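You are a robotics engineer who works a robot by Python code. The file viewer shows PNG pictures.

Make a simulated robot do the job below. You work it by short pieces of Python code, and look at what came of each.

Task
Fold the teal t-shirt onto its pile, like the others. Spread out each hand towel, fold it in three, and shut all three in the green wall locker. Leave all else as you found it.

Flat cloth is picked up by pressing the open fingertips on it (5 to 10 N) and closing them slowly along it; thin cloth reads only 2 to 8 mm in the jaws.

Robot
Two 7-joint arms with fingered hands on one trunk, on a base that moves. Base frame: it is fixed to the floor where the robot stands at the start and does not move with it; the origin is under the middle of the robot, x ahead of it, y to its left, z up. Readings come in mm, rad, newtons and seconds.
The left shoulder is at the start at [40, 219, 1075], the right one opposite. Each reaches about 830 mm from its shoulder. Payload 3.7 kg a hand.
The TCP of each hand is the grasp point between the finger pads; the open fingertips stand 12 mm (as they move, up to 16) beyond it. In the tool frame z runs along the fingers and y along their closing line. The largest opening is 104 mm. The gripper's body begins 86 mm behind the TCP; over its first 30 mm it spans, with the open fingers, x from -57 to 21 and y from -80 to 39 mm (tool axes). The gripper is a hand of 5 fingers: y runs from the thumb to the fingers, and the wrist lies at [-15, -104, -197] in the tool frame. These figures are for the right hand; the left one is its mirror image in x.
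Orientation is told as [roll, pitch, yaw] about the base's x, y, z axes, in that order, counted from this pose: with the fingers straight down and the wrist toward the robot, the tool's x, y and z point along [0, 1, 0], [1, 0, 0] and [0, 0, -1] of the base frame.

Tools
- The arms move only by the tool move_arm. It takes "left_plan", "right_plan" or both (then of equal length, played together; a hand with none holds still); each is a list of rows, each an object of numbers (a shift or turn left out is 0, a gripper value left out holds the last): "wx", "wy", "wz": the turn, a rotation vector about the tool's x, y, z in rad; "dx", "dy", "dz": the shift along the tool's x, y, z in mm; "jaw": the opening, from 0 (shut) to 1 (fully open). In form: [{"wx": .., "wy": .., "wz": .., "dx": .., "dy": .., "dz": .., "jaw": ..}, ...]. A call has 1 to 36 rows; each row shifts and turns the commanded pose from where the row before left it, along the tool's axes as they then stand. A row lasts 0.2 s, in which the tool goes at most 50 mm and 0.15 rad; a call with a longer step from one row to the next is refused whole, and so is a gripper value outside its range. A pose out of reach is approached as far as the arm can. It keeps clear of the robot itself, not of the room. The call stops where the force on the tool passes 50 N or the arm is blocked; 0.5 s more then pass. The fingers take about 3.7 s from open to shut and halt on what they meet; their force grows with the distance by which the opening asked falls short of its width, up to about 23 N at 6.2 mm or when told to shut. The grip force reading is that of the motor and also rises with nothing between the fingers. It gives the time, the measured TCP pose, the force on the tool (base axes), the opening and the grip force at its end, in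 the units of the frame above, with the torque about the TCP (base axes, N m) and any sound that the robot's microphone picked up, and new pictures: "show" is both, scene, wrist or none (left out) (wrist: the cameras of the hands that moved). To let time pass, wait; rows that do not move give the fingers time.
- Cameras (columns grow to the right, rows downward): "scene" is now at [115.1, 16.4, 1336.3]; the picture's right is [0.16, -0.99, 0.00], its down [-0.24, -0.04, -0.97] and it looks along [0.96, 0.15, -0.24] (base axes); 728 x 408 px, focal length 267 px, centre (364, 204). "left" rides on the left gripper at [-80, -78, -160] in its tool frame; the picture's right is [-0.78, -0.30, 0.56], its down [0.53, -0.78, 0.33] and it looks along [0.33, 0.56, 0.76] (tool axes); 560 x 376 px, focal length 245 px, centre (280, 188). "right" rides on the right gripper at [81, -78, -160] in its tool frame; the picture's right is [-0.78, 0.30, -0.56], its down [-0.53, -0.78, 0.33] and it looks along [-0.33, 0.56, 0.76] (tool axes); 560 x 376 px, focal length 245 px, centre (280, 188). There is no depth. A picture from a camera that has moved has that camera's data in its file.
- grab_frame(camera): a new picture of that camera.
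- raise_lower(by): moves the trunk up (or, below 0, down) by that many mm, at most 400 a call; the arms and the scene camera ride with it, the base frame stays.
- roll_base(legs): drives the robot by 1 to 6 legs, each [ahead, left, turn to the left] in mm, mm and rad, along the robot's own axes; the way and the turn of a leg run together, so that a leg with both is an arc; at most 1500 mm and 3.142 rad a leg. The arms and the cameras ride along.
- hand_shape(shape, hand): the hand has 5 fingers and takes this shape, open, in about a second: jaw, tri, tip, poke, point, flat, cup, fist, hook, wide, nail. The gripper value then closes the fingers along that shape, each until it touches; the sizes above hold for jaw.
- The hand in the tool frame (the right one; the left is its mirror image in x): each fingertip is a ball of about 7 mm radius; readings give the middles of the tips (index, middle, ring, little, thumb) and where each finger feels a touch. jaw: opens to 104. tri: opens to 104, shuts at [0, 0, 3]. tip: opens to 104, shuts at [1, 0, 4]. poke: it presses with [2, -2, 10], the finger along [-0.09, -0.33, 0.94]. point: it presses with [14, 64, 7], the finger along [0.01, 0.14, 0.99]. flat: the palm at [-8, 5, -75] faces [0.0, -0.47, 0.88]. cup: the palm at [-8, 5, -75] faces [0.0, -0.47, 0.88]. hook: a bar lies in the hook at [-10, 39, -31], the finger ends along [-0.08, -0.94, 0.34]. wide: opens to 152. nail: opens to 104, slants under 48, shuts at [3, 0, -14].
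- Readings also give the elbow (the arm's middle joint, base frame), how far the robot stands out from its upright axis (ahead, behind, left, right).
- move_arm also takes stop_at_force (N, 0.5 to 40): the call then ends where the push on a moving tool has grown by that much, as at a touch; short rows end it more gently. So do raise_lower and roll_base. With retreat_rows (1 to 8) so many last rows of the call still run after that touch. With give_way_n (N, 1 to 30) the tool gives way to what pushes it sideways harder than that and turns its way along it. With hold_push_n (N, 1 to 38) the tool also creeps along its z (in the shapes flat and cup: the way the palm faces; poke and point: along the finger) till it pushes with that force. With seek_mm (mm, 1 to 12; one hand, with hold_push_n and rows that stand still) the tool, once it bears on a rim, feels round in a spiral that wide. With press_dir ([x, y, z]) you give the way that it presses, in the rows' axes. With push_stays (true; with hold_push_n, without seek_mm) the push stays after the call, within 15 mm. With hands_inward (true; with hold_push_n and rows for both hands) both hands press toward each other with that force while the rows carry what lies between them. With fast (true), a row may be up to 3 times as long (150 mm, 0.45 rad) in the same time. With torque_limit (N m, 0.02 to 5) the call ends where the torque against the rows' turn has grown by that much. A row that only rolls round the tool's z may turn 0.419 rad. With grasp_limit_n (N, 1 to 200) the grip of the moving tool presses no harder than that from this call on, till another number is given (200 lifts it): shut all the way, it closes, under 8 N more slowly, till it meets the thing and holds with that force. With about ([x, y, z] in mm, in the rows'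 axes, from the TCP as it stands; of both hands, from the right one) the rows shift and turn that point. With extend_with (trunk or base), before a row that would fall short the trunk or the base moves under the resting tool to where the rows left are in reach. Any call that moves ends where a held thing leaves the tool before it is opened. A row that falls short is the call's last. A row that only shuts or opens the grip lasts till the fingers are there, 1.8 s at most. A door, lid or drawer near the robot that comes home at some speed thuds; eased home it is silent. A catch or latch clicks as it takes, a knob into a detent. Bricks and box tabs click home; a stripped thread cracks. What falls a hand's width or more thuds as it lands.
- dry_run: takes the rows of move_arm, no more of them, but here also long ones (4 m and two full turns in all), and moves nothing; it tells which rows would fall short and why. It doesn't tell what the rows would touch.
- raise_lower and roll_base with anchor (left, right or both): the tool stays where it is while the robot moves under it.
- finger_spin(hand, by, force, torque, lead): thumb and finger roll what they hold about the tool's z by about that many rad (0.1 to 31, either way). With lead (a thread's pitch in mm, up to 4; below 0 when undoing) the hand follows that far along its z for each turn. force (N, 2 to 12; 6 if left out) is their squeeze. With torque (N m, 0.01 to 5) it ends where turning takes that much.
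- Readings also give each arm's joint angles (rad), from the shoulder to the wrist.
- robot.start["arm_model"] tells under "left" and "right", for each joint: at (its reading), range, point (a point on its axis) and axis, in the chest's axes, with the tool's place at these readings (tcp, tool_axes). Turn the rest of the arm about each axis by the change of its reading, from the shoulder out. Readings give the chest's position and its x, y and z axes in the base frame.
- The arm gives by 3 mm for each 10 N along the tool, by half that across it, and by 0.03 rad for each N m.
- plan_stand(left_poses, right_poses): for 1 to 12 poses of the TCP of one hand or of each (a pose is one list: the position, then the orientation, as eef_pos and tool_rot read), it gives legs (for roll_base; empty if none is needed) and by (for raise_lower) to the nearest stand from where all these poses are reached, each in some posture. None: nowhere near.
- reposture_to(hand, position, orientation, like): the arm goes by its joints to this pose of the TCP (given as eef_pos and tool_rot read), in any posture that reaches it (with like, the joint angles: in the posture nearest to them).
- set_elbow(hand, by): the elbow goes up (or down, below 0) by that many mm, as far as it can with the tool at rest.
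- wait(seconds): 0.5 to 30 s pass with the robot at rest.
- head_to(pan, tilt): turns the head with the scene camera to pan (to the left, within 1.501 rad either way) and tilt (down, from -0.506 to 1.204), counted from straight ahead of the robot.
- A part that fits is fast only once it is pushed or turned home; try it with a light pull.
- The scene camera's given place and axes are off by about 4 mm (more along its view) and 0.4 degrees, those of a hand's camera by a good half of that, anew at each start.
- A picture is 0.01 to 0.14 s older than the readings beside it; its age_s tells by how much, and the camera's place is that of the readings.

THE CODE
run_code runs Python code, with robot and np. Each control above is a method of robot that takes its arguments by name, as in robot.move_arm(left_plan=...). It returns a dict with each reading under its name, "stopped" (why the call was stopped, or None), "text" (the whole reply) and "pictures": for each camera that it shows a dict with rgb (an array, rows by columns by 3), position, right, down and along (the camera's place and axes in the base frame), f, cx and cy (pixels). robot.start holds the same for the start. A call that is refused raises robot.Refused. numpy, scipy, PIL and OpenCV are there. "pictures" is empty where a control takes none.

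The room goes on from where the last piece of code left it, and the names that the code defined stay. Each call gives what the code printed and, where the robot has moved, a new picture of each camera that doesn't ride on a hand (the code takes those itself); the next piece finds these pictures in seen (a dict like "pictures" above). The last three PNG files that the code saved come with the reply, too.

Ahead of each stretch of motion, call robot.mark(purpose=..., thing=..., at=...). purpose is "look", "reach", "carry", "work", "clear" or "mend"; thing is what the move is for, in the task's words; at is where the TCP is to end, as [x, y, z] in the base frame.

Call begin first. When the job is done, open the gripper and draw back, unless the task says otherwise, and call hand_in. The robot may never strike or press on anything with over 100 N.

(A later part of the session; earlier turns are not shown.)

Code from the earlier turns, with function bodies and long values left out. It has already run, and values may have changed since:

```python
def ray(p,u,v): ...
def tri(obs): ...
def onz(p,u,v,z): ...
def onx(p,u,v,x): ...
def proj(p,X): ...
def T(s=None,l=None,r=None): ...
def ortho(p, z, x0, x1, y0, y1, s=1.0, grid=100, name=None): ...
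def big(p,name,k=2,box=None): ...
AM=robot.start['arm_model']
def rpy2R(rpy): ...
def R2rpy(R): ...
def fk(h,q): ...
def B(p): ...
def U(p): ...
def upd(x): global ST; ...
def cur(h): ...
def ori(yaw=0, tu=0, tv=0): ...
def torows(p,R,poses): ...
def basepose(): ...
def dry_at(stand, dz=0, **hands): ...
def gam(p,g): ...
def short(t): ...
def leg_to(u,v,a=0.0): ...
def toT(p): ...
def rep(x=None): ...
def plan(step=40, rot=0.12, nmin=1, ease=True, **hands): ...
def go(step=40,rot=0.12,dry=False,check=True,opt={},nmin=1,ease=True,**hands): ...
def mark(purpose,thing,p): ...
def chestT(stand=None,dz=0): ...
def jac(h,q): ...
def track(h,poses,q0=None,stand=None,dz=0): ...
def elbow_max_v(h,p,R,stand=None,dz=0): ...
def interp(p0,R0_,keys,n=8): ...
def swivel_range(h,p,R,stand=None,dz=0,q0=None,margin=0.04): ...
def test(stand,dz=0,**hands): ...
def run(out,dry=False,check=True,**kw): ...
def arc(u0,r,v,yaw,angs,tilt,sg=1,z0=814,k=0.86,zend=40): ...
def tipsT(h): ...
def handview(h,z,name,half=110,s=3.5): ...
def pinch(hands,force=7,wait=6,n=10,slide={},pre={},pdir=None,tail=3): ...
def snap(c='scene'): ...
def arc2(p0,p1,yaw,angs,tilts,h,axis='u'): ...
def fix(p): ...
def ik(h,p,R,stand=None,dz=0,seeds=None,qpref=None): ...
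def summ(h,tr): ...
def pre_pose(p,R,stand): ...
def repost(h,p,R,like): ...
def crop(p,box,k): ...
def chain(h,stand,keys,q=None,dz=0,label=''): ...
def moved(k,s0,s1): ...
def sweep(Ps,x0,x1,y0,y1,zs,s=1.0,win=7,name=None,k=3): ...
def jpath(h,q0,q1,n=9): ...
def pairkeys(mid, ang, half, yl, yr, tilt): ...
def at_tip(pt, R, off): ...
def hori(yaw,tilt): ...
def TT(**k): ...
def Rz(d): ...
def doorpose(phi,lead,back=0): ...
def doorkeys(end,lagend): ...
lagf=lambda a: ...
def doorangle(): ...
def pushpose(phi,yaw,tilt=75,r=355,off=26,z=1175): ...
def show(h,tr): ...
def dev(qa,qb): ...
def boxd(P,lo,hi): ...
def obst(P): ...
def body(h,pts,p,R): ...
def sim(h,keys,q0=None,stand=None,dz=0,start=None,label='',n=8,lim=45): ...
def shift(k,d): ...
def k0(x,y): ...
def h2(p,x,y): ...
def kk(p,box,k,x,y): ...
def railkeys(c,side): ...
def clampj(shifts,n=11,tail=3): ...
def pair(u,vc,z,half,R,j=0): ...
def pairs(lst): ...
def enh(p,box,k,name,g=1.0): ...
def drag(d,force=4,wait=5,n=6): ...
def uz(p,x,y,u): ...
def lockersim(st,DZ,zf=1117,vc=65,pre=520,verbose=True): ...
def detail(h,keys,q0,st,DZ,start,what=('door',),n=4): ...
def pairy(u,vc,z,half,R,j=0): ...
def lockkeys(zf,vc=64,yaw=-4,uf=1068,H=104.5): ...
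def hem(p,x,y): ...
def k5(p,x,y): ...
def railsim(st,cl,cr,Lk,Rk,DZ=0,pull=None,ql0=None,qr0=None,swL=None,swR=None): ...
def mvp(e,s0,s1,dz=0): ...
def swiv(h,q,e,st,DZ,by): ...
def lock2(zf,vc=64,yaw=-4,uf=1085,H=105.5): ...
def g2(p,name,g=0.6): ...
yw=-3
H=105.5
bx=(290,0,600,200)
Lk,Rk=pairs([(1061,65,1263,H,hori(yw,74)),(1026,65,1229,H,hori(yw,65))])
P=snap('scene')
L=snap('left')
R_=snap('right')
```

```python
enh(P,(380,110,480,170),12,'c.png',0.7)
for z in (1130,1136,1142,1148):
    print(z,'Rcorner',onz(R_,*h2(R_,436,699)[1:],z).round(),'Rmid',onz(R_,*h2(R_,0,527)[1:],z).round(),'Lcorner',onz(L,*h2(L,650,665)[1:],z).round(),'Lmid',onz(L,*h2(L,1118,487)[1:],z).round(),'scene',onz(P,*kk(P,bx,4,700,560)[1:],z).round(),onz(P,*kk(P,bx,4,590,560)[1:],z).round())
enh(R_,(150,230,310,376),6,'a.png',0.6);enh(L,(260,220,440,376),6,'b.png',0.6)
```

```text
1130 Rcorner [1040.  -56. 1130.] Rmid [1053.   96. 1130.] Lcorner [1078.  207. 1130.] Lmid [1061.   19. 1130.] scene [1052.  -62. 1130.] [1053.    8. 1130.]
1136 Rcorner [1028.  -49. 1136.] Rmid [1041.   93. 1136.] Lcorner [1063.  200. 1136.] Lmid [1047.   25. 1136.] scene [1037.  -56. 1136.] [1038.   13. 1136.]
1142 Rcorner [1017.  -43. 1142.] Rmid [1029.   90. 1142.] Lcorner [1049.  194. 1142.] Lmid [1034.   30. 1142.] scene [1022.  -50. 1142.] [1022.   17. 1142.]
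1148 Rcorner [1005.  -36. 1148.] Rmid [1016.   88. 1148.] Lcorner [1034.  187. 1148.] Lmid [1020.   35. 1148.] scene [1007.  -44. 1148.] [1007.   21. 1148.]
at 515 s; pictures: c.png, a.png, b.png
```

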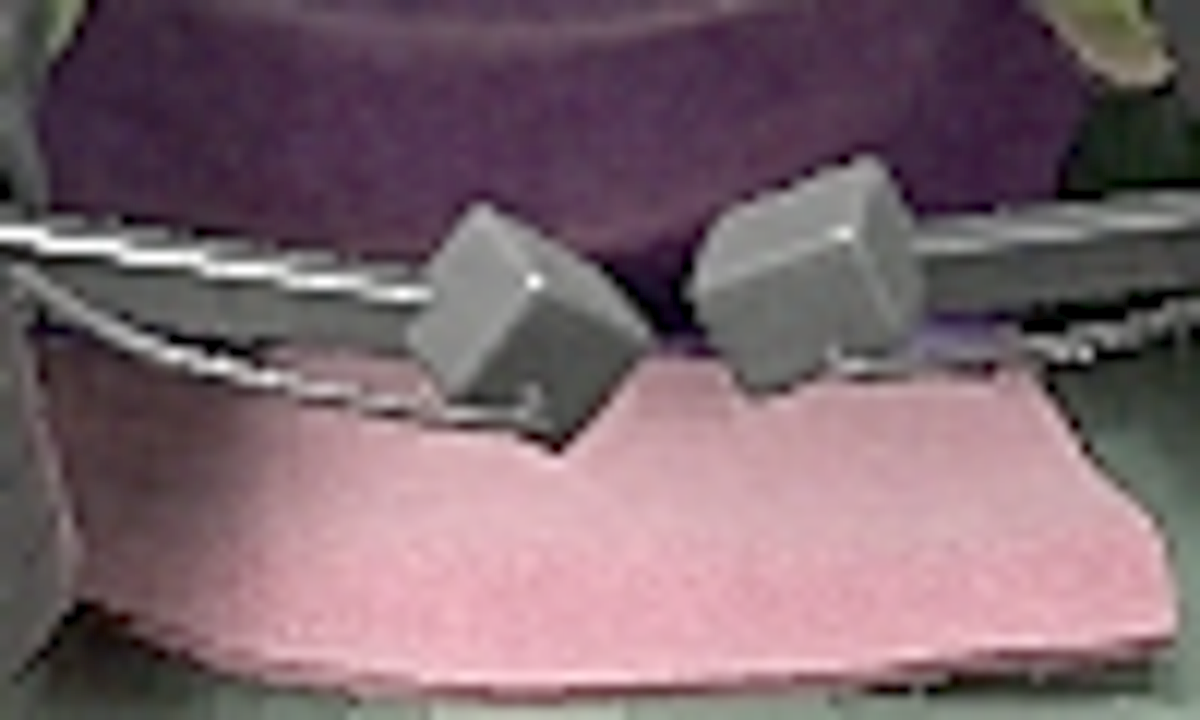

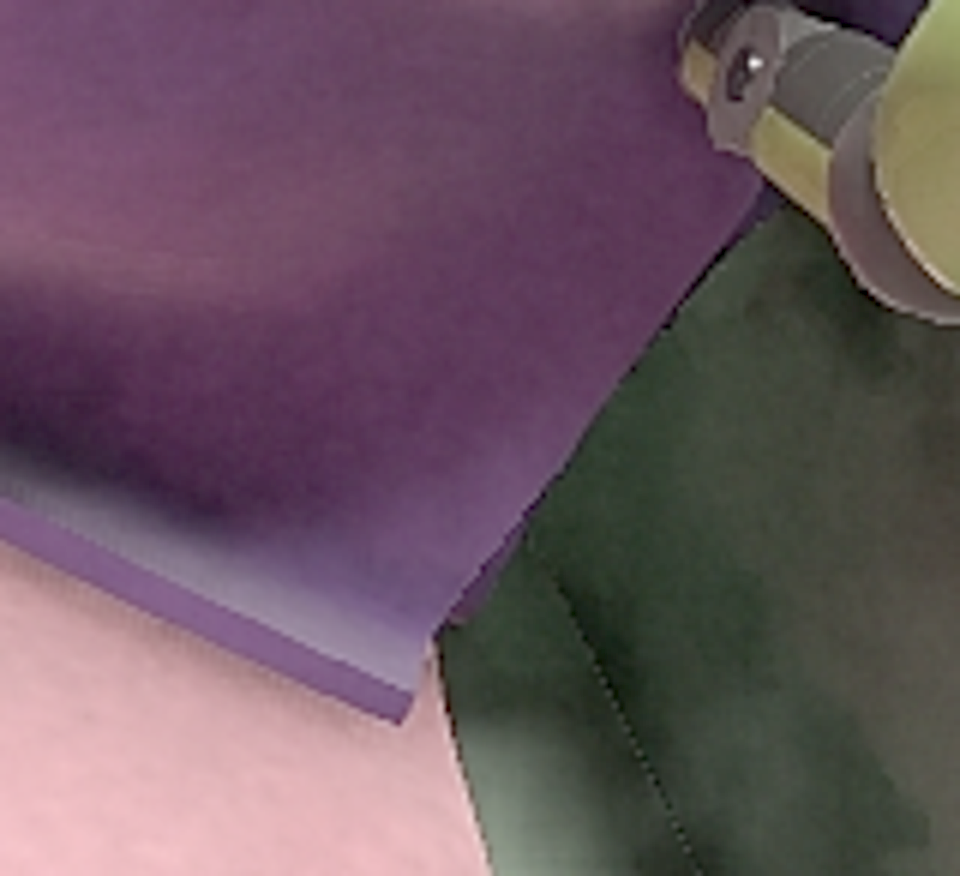

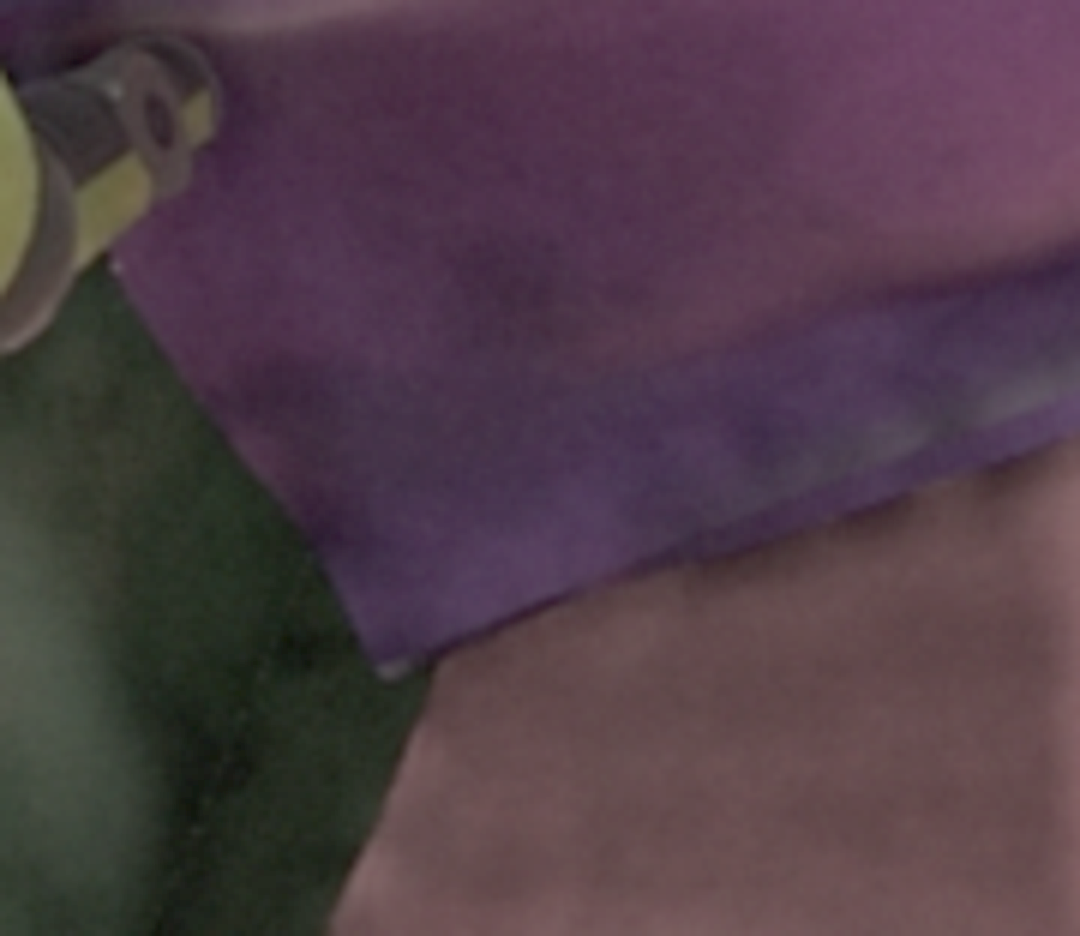

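```python
Lk,Rk=pairs([(1042,65,1268,H,hori(yw,72)),(1075,65,1274,H,hori(yw,75)),(1092,65,1266,H,hori(yw,75)),(1090,65,1247,H,hori(yw,73))])
sim('right',Rk,label='lock ',lim=60);sim('left',Lk,label='lock ',lim=60)
for r in detail('left',Lk,None,None,0,cur('left'),what=('lockL','lockB'),n=2): print(r)
print(AM['left']['range'])
print([ (k,v) for k,v in robot.dry_run(**{h+'_plan':torows(*cur(h),o) for h,o in plan(14,0.12,1,True,left=Lk,right=Rk).items()}).items() if k=='text'])
for X in ([1083,170,1140],): pass
enh(P,(330,100,420,190),10,'c.png',0.7)
p,R=cur('left'); W=p+R@np.array([15,-104,-197]); print(W, proj(P,W), (W-np.array(P['position']))@np.array(P['along']))
```

```text
lock    right err 0.001 margins [1.77 0.52 2.31 0.96 2.59 1.35 2.56] q_end [ 1.16  0.13 -0.17  1.03 -0.25 -0.28  0.44] elbow end [ 618.  -62. 1057.] max v -58.0 min z 1022.0
       near: {'door': (0, 'fore'), 'lockR': (12, 'wrist'), 'lockB': (29, 'wrist'), 'lockT': (32, 'fing')}
lock    left err 0.001 margins [1.41 0.28 1.38 0.54 2.13 1.09 1.21] q_end [ 1.52 -0.1  -1.18  0.63 -0.69 -0.63  1.73] elbow end [ 637.  367. 1157.] max v 425.0 min z 1136.0
       near: {'lockL': (-8, 'wrist'), 'lockB': (28, 'wrist'), 'lockT': (32, 'fing'), 'rail': (39, 'knuck')}
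([1034, 171, 1249], [640, 419, 1140], {'lockL': (12, 'knuck'), 'lockB': (74, 'wrist')}, [1.47, 0.07, -1.16, 1.11, -0.38, -0.88, 1.39], 0.0)
([1042, 170, 1268], [641, 412, 1147], {'lockL': (12, 'knuck'), 'lockB': (73, 'wrist')}, [1.49, 0.05, -1.16, 1.04, -0.46, -0.84, 1.45], 0.0)
([1058, 170, 1271], [641, 398, 1152], {'lockL': (12, 'knuck'), 'lockB': (61, 'wrist')}, [1.5, 0.0, -1.16, 0.91, -0.54, -0.76, 1.54], 0.0)
([1075, 170, 1274], [639, 381, 1159], {'lockL': (1, 'wrist'), 'lockB': (51, 'wrist')}, [1.53, -0.05, -1.16, 0.76, -0.64, -0.69, 1.65], 0.0)
([1084, 170, 1270], [638, 371, 1162], {'lockL': (-3, 'wrist'), 'lockB': (44, 'wrist')}, [1.54, -0.08, -1.17, 0.68, -0.69, -0.65, 1.71], 0.0)
([1092, 170, 1266], [636, 359, 1166], {'lockL': (-7, 'wrist'), 'lockB': (37, 'wrist')}, [1.55, -0.12, -1.18, 0.57, -0.74, -0.61, 1.79], 0.0)
([1091, 170, 1256], [637, 363, 1161], {'lockL': (-7, 'wrist'), 'lockB': (32, 'wrist')}, [1.53, -0.11, -1.18, 0.61, -0.71, -0.62, 1.75], 0.0)
([1090, 170, 1247], [637, 366, 1156], {'lockL': (-6, 'wrist'), 'lockB': (28, 'wrist')}, [1.52, -0.1, -1.17, 0.63, -0.69, -0.63, 1.73], 0.0)
[[-1.15192, 2.96706], [-0.40143, 2.56563], [-2.56563, 2.56563], [0.03491, 2.51327], [-2.86234, 2.86234], [-2.00713, 2.00713], [-3.00197, 3.00197]]
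[('text', 'every row is in reach\nleft fingertips at the last pose, as now bent (base frame): [[1092.0, 205.0, 1260.0], [1089.0, 223.0, 1258.0], [1086.0, 238.0, 1253.0], [1075.0, 254.0, 1259.0], [1083.0, 210.0, 1244.0]]\nright fingertips at the last pose, as now bent (base frame): [[1098.0, 8.0, 1259.0], [1098.0, -11.0, 1258.0], [1092.0, -28.0, 1253.0], [1081.0, -43.0, 1258.0], [1090.0, 3.0, 1242.0]]')]
[ 804.51723704  197.68207679 1218.51264967] [363.30091289 145.80264727] 432.2323107249212
at 515 s; pictures: scene, c.png
```

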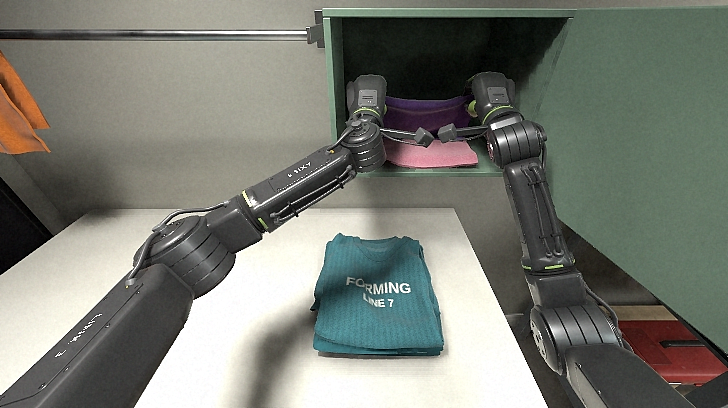

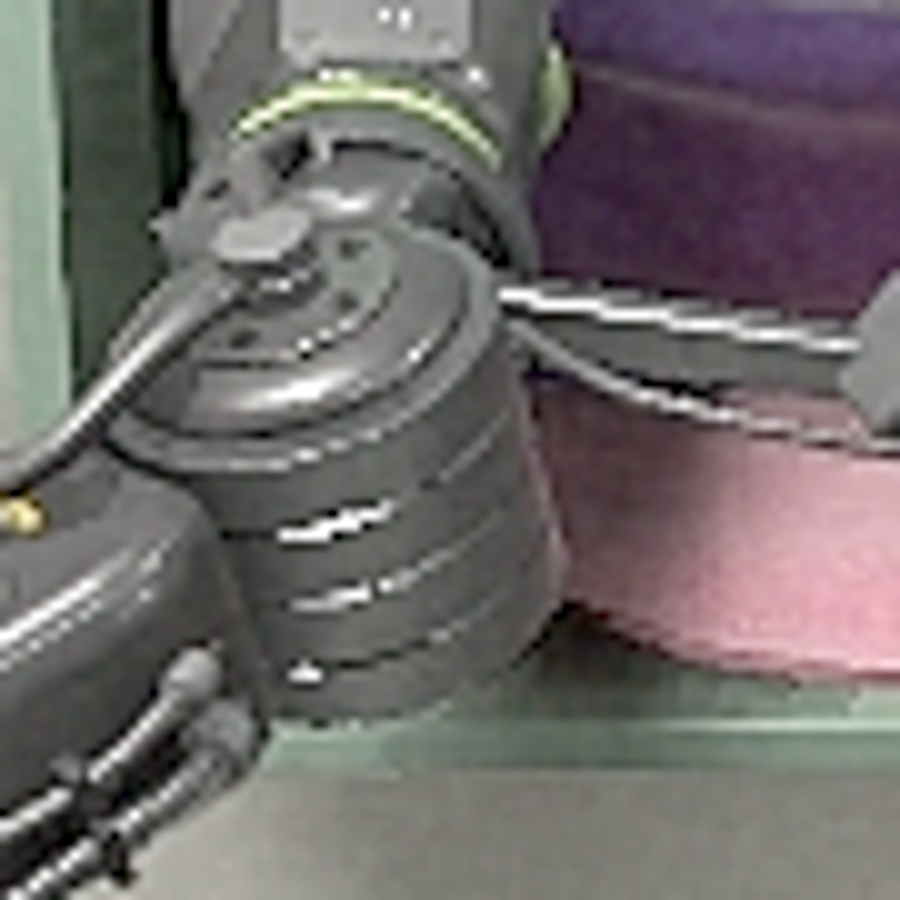

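```python
Lk,Rk=pairs([(1040,65,1270,H,hori(yw,72)),(1072,65,1279,H,hori(yw,75)),(1093,65,1270,H,hori(yw,75)),(1092,65,1252,H,hori(yw,74))])
mark('mend','purple hand towel',np.array([966,-41,1174.]))
x=go(step=11,left=Lk,right=Rk)
P=snap('scene');L=snap('left');R_=snap('right')
enh(P,(290,0,600,200),4,'c.png',0.6)
g2(L,'a.png');g2(R_,'b.png')
```

```text
left joints allow a turn about the tool's z of: [1.396, -0.349] / right joints allow a turn about the tool's z of: [0.524, -1.571] / stops so far: 1
L [1091.9  171.6 1251.4] rpy [ -1. -74.  -2.] gap 7.4 grip 22.3 F [-0.1, 0.7, -0.8] elbow [ 638.  377. 1171.]
R [1092.9  -40.3 1252.1] rpy [  1. -74.  -4.] gap 7.8 grip 23.3 F [-0.5, 0.6, 0.0] elbow [ 619.  -60. 1057.]
base [ 2.82691e+02  1.97278e+02 -5.00000e-03] chest z 1161.6 t 518.9
at 519 s; pictures: scene, c.png, a.png, b.png
```

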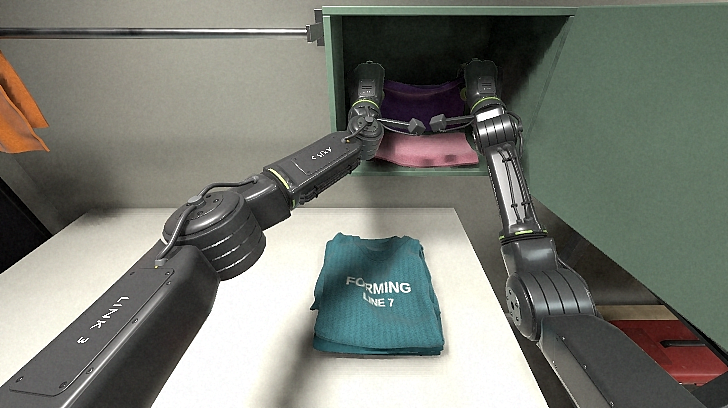

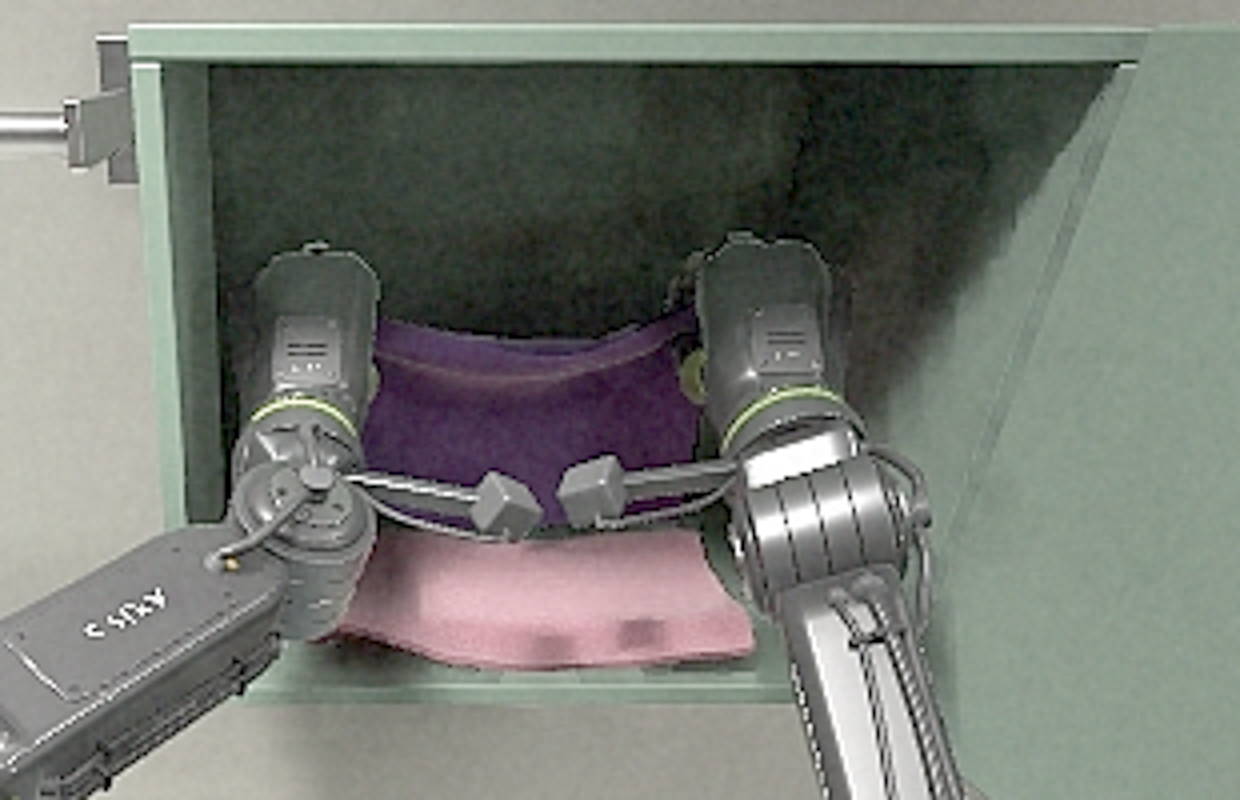

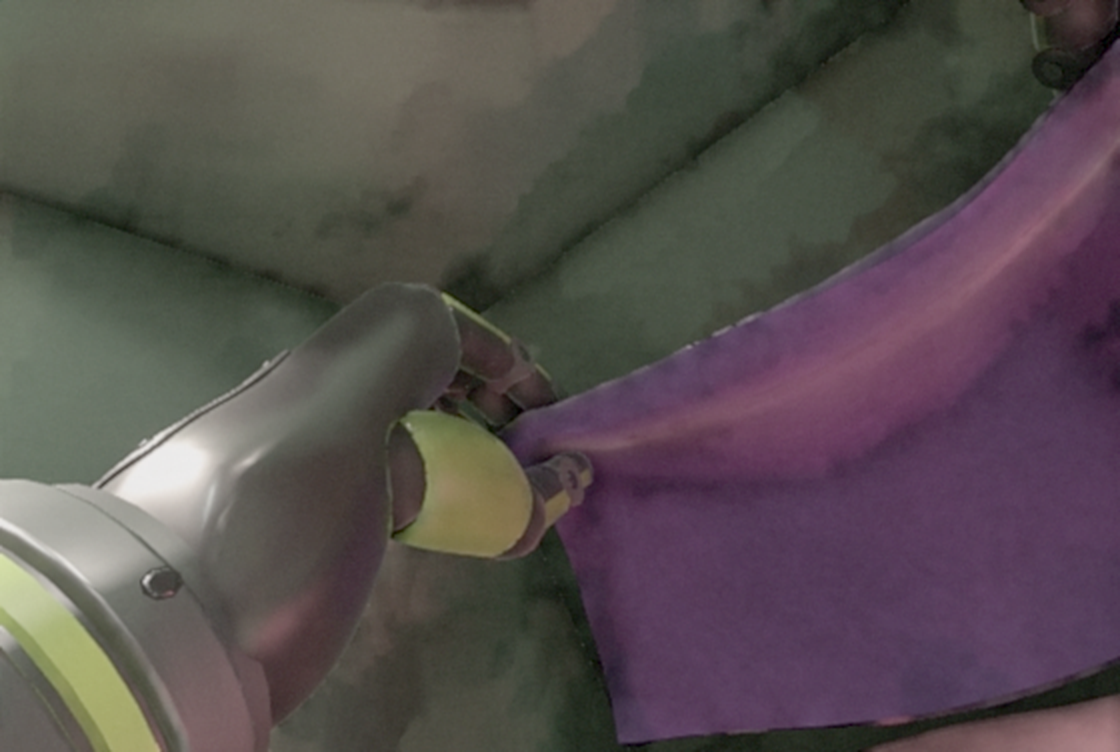

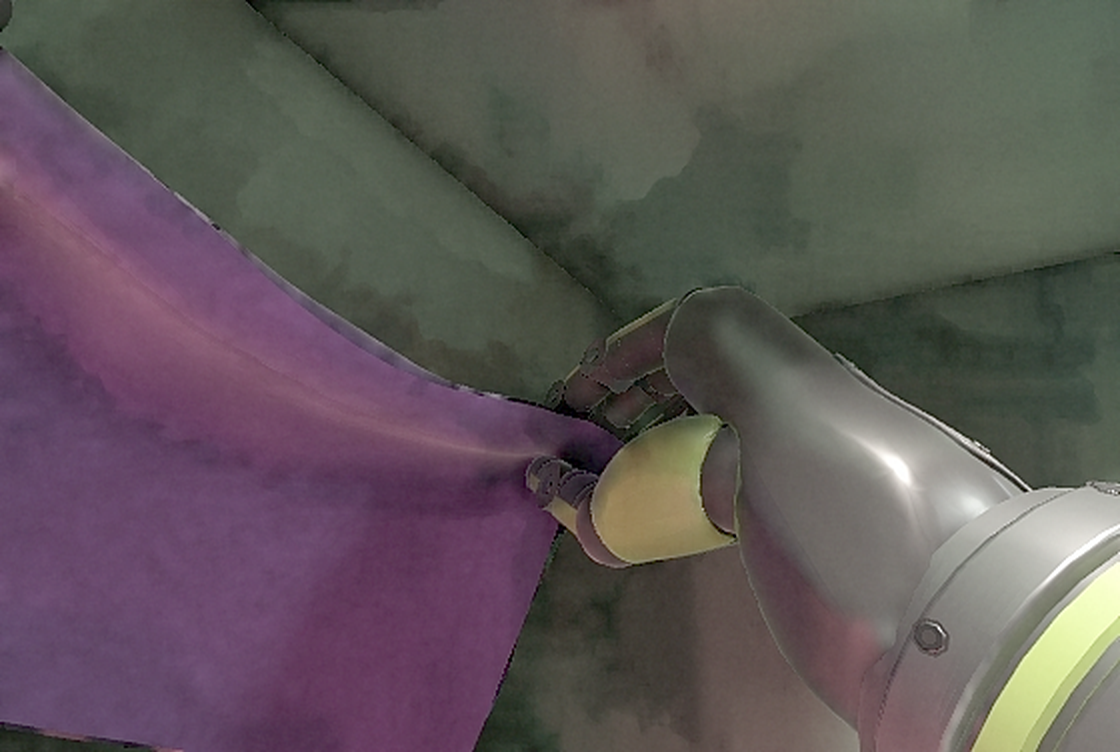

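```python
Lk,Rk=pairs([(1082,65,1244,H,hori(yw,73)),(1050,65,1239,H,hori(yw,70)),(1013,65,1221,H,hori(yw,62))])
mark('carry','purple hand towel',np.array([968,-41,1174.]))
x=go(step=11,left=Lk,right=Rk)
P=snap('scene');L=snap('left');R_=snap('right')
enh(P,(290,0,600,200),4,'c.png',0.6)
g2(L,'a.png');g2(R_,'b.png')
```

```text
left joints allow a turn about the tool's z of: [2.094, -1.222] / right joints allow a turn about the tool's z of: [2.793, -2.618] / stops so far: 1
L [1012.6  169.  1221.7] rpy [  0. -62.  -3.] gap 7.0 grip 23.1 F [0.2, 0.7, -0.7] elbow [ 640.  445. 1173.]
R [1012.2  -40.8 1221. ] rpy [  0. -62.  -3.] gap 7.4 grip 23.5 F [-0.5, 0.5, -0.1] elbow [ 588. -106. 1015.]
base [ 2.82691e+02  1.97278e+02 -5.00000e-03] chest z 1163.0 t 521.9
at 522 s; pictures: scene, c.png, a.png, b.png
```

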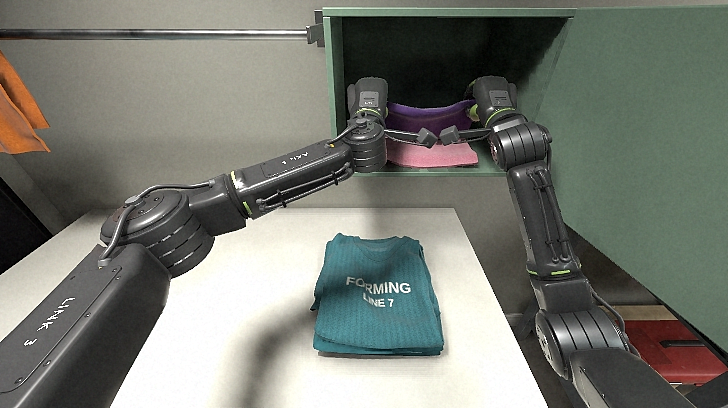

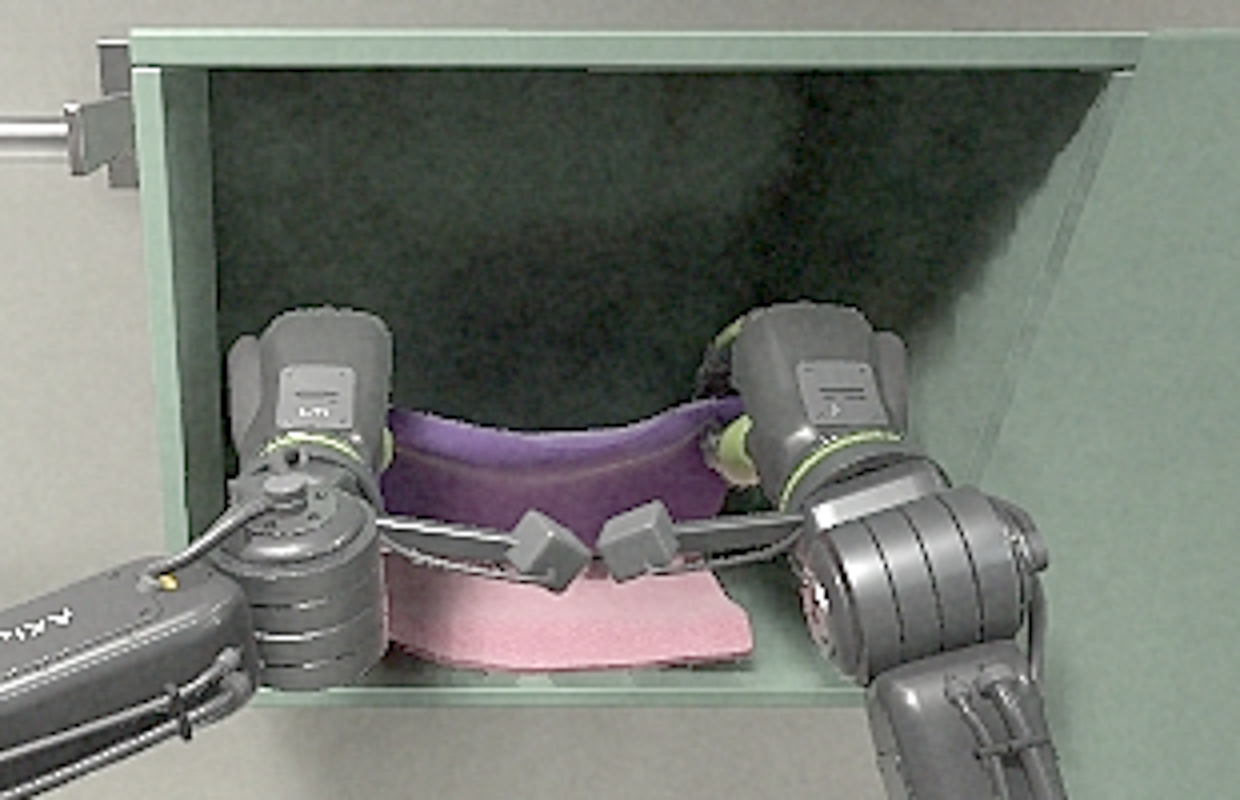

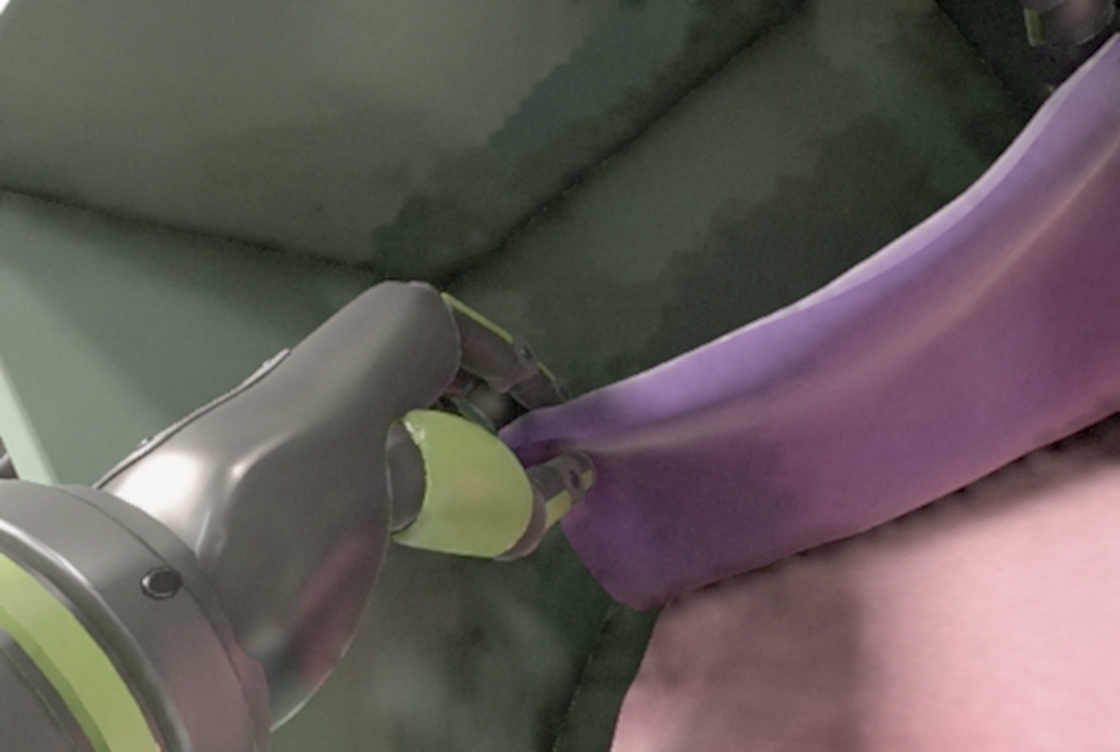

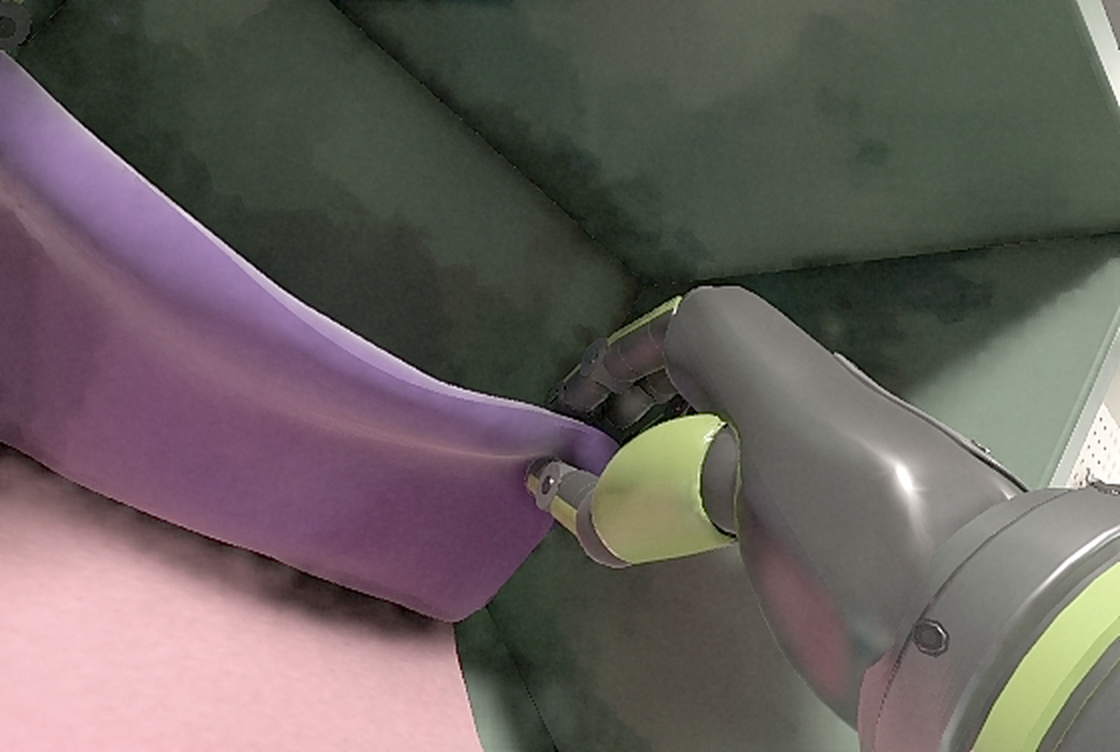

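```python
Lk,Rk=pairs([(989,65,1197,H,hori(yw,54)),(968,65,1175,H,hori(yw,45))])
sim('right',Rk,label='lock ',lim=60);sim('left',Lk,label='lock ',lim=60)
x=go(step=11,left=Lk,right=Rk)
P=snap('scene');L=snap('left');R_=snap('right')
enh(P,(290,0,600,200),4,'c.png',0.6)
g2(L,'a.png');g2(R_,'b.png')
```

```text
lock    right err 0.0 margins [1.97 0.69 2.29 0.85 2.72 0.84 2.61] q_end [ 0.99  0.34 -0.28  1.67  0.14 -1.17  0.35] elbow end [ 584. -122. 1015.] max v -107.0 min z 1011.0
       near: {'door': (-13, 'fore'), 'lockR': (14, 'fing'), 'lockB': (44, 'thumb')}
lock    left err 0.0 margins [1.37 0.55 1.18 1.1  2.64 0.79 1.56] q_end [ 1.59  0.2  -1.35  1.41  0.23 -1.21  1.27] elbow end [ 639.  458. 1175.] max v 458.0 min z 1172.0
       near: {'lockL': (13, 'knuck'), 'lockB': (44, 'thumb')}
    left joints allow a turn about the tool's z of: [1.047, -1.396] / right joints allow a turn about the tool's z of: [2.618, -2.443] / stops so far: 1
L [ 968.5  170.9 1175.2] rpy [  1. -45.  -3.] gap 5.5 grip 22.6 F [0.3, 0.5, -0.8] elbow [ 639.  461. 1178.]
R [ 968.3  -40.3 1175. ] rpy [ -0. -45.  -3.] gap 5.3 grip 23.2 F [-0.3, 0.3, -0.1] elbow [ 583. -121. 1015.]
base [ 2.82691e+02  1.97278e+02 -5.00000e-03] chest z 1163.7 t 523.8
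at 524 s; pictures: scene, c.png, a.png, b.png
```

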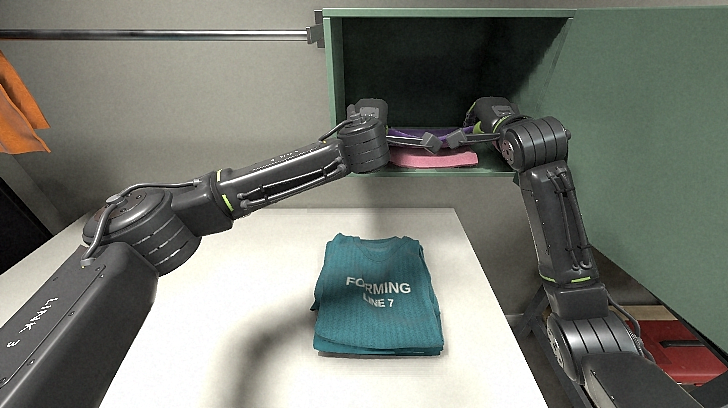

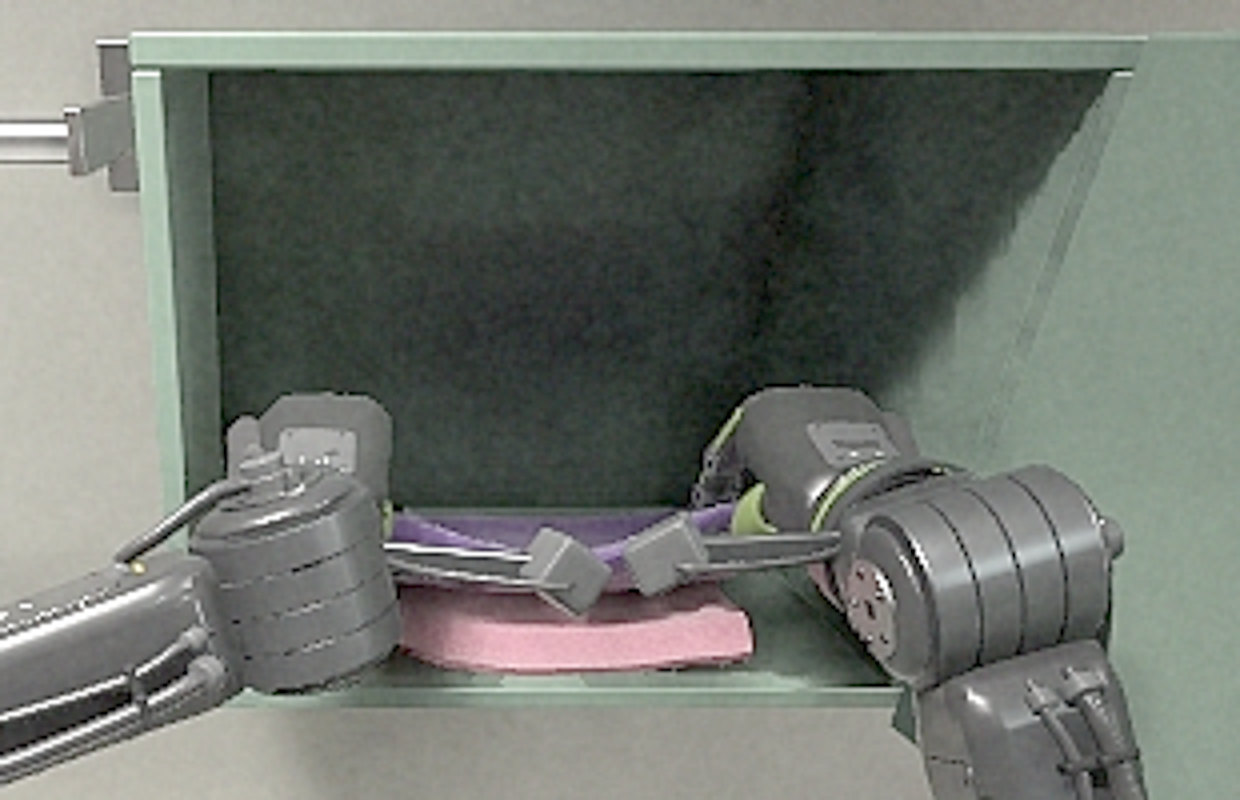

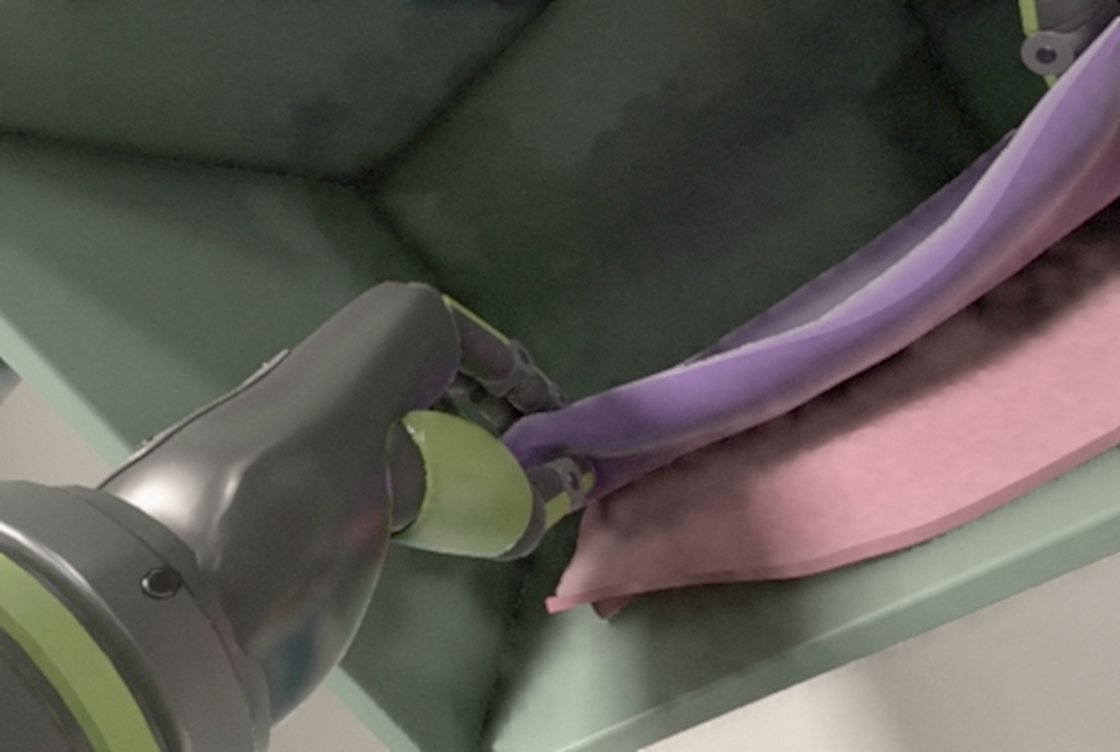

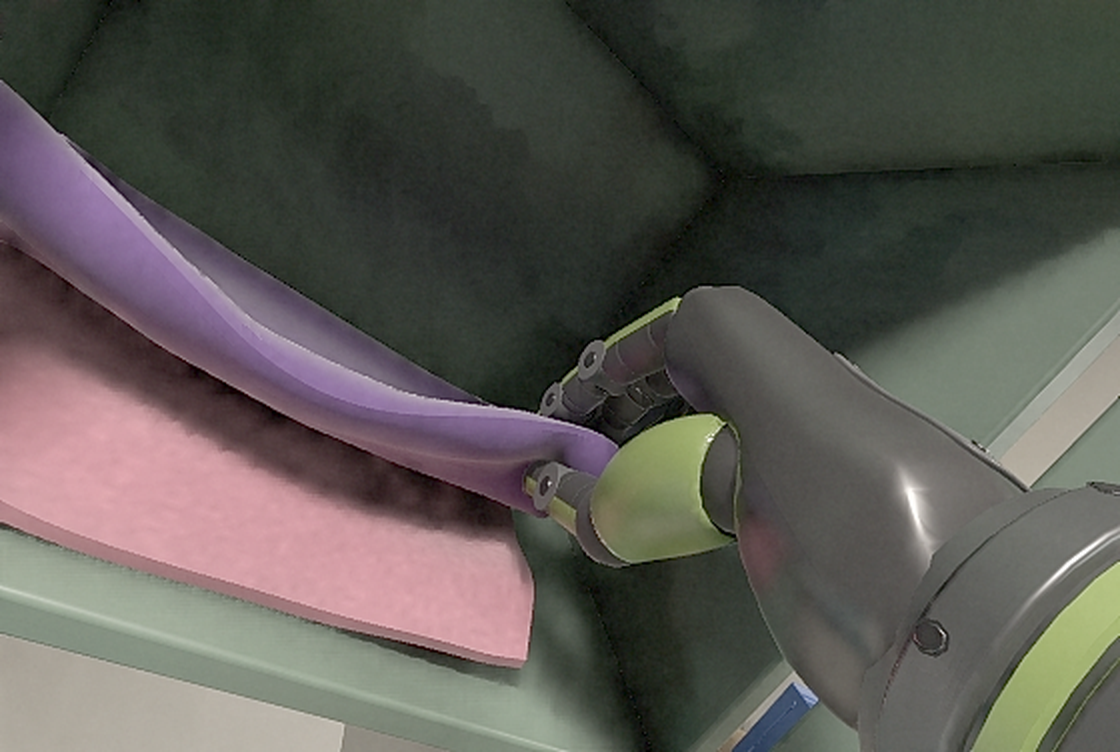

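```python
Lk,Rk=pairs([(962,65,1176,H,hori(yw,45),0.18),(945,65,1177,H,hori(yw,47),0.34),(916,66,1180,H,hori(yw,52),0.36)])
L2,R2=pairs([(872,80,1188,H,hori(yw,62),0.4),(835,112,1197,H,hori(-2,74),0.45)])
for r in detail('right',Rk+R2,None,None,0,cur('right'),what=('door','lockR'),n=2): print(r)
sim('left',Lk+L2,label='out ',lim=60)
mark('clear','purple hand towel',R2[-1][0])
x=go(step=7,nmin=8,ease=False,left=Lk,right=Rk)
P=snap('scene');L=snap('left');R_=snap('right')
enh(P,(290,0,600,200),4,'c.png',0.6)
g2(L,'a.png');g2(R_,'b.png')
```

```text
([965, -40, 1176], [583, -122, 1014], {'door': (-12, 'fore'), 'lockR': (14, 'fing')}, [0.98, 0.33, -0.27, 1.68, 0.14, -1.18, 0.34], 0.0)
([962, -40, 1176], [582, -122, 1013], {'door': (-12, 'fore'), 'lockR': (14, 'fing')}, [0.98, 0.34, -0.27, 1.69, 0.14, -1.19, 0.34], 0.0)
([954, -40, 1176], [577, -125, 1007], {'door': (-11, 'fore'), 'lockR': (14, 'fing')}, [0.96, 0.35, -0.26, 1.74, 0.13, -1.19, 0.35], 0.0)
([945, -40, 1177], [573, -127, 1001], {'door': (-9, 'fore'), 'lockR': (14, 'fing')}, [0.93, 0.35, -0.26, 1.79, 0.12, -1.19, 0.36], 0.0)
([930, -40, 1178], [563, -131, 990], {'door': (-8, 'fore'), 'lockR': (15, 'fing')}, [0.88, 0.37, -0.25, 1.86, 0.1, -1.18, 0.38], 0.0)
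([916, -40, 1180], [554, -135, 979], {'door': (-5, 'fore'), 'lockR': (15, 'fing')}, [0.83, 0.38, -0.23, 1.94, 0.08, -1.17, 0.39], 0.002)
([894, -32, 1184], [539, -134, 961], {'door': (6, 'fore'), 'lockR': (28, 'fing')}, [0.75, 0.37, -0.23, 2.05, 0.01, -1.13, 0.42], 0.0)
([872, -26, 1188], [522, -132, 944], {'door': (19, 'fore'), 'lockR': (51, 'fing')}, [0.68, 0.37, -0.22, 2.14, -0.07, -1.07, 0.45], 0.0)
([854, -10, 1192], [507, -121, 926], {'door': (39, 'fore'), 'lockR': (80, 'fing')}, [0.6, 0.33, -0.24, 2.21, -0.18, -0.98, 0.48], 0.0)
([835, 6, 1197], [490, -107, 908], {'door': (61, 'fore'), 'lockR': (109, 'fing')}, [0.52, 0.29, -0.26, 2.27, -0.31, -0.88, 0.52], 0.0)
out    left err 0.001 margins [1.37 0.6  1.03 0.43 2.43 0.41 1.47] q_end [ 1.49  0.44 -1.54  2.08 -0.43 -1.59  1.53] elbow end [ 618.  534. 1143.] max v 534.0 min z 1143.0
       near: {'lockL': (12, 'fing'), 'lockB': (44, 'thumb')}
    left joints allow a turn about the tool's z of: [1.222, -1.571] / right joints allow a turn about the tool's z of: [3.491, -3.84] / stops so far: 1
L [ 915.   171.4 1179.7] rpy [ -1. -52.  -3.] gap 38.6 grip 0.0 F [-0.1, 0.8, -0.4] elbow [ 635.  482. 1167.]
R [ 916.1  -39.8 1180.3] rpy [  0. -52.  -3.] gap 36.9 grip 0.1 F [-0.2, 0.3, 0.0] elbow [ 554. -134.  978.]
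base [ 2.82691e+02  1.97278e+02 -5.00000e-03] chest z 1161.6 t 525.9
at 526 s; pictures: scene, c.png, a.png, b.png
```

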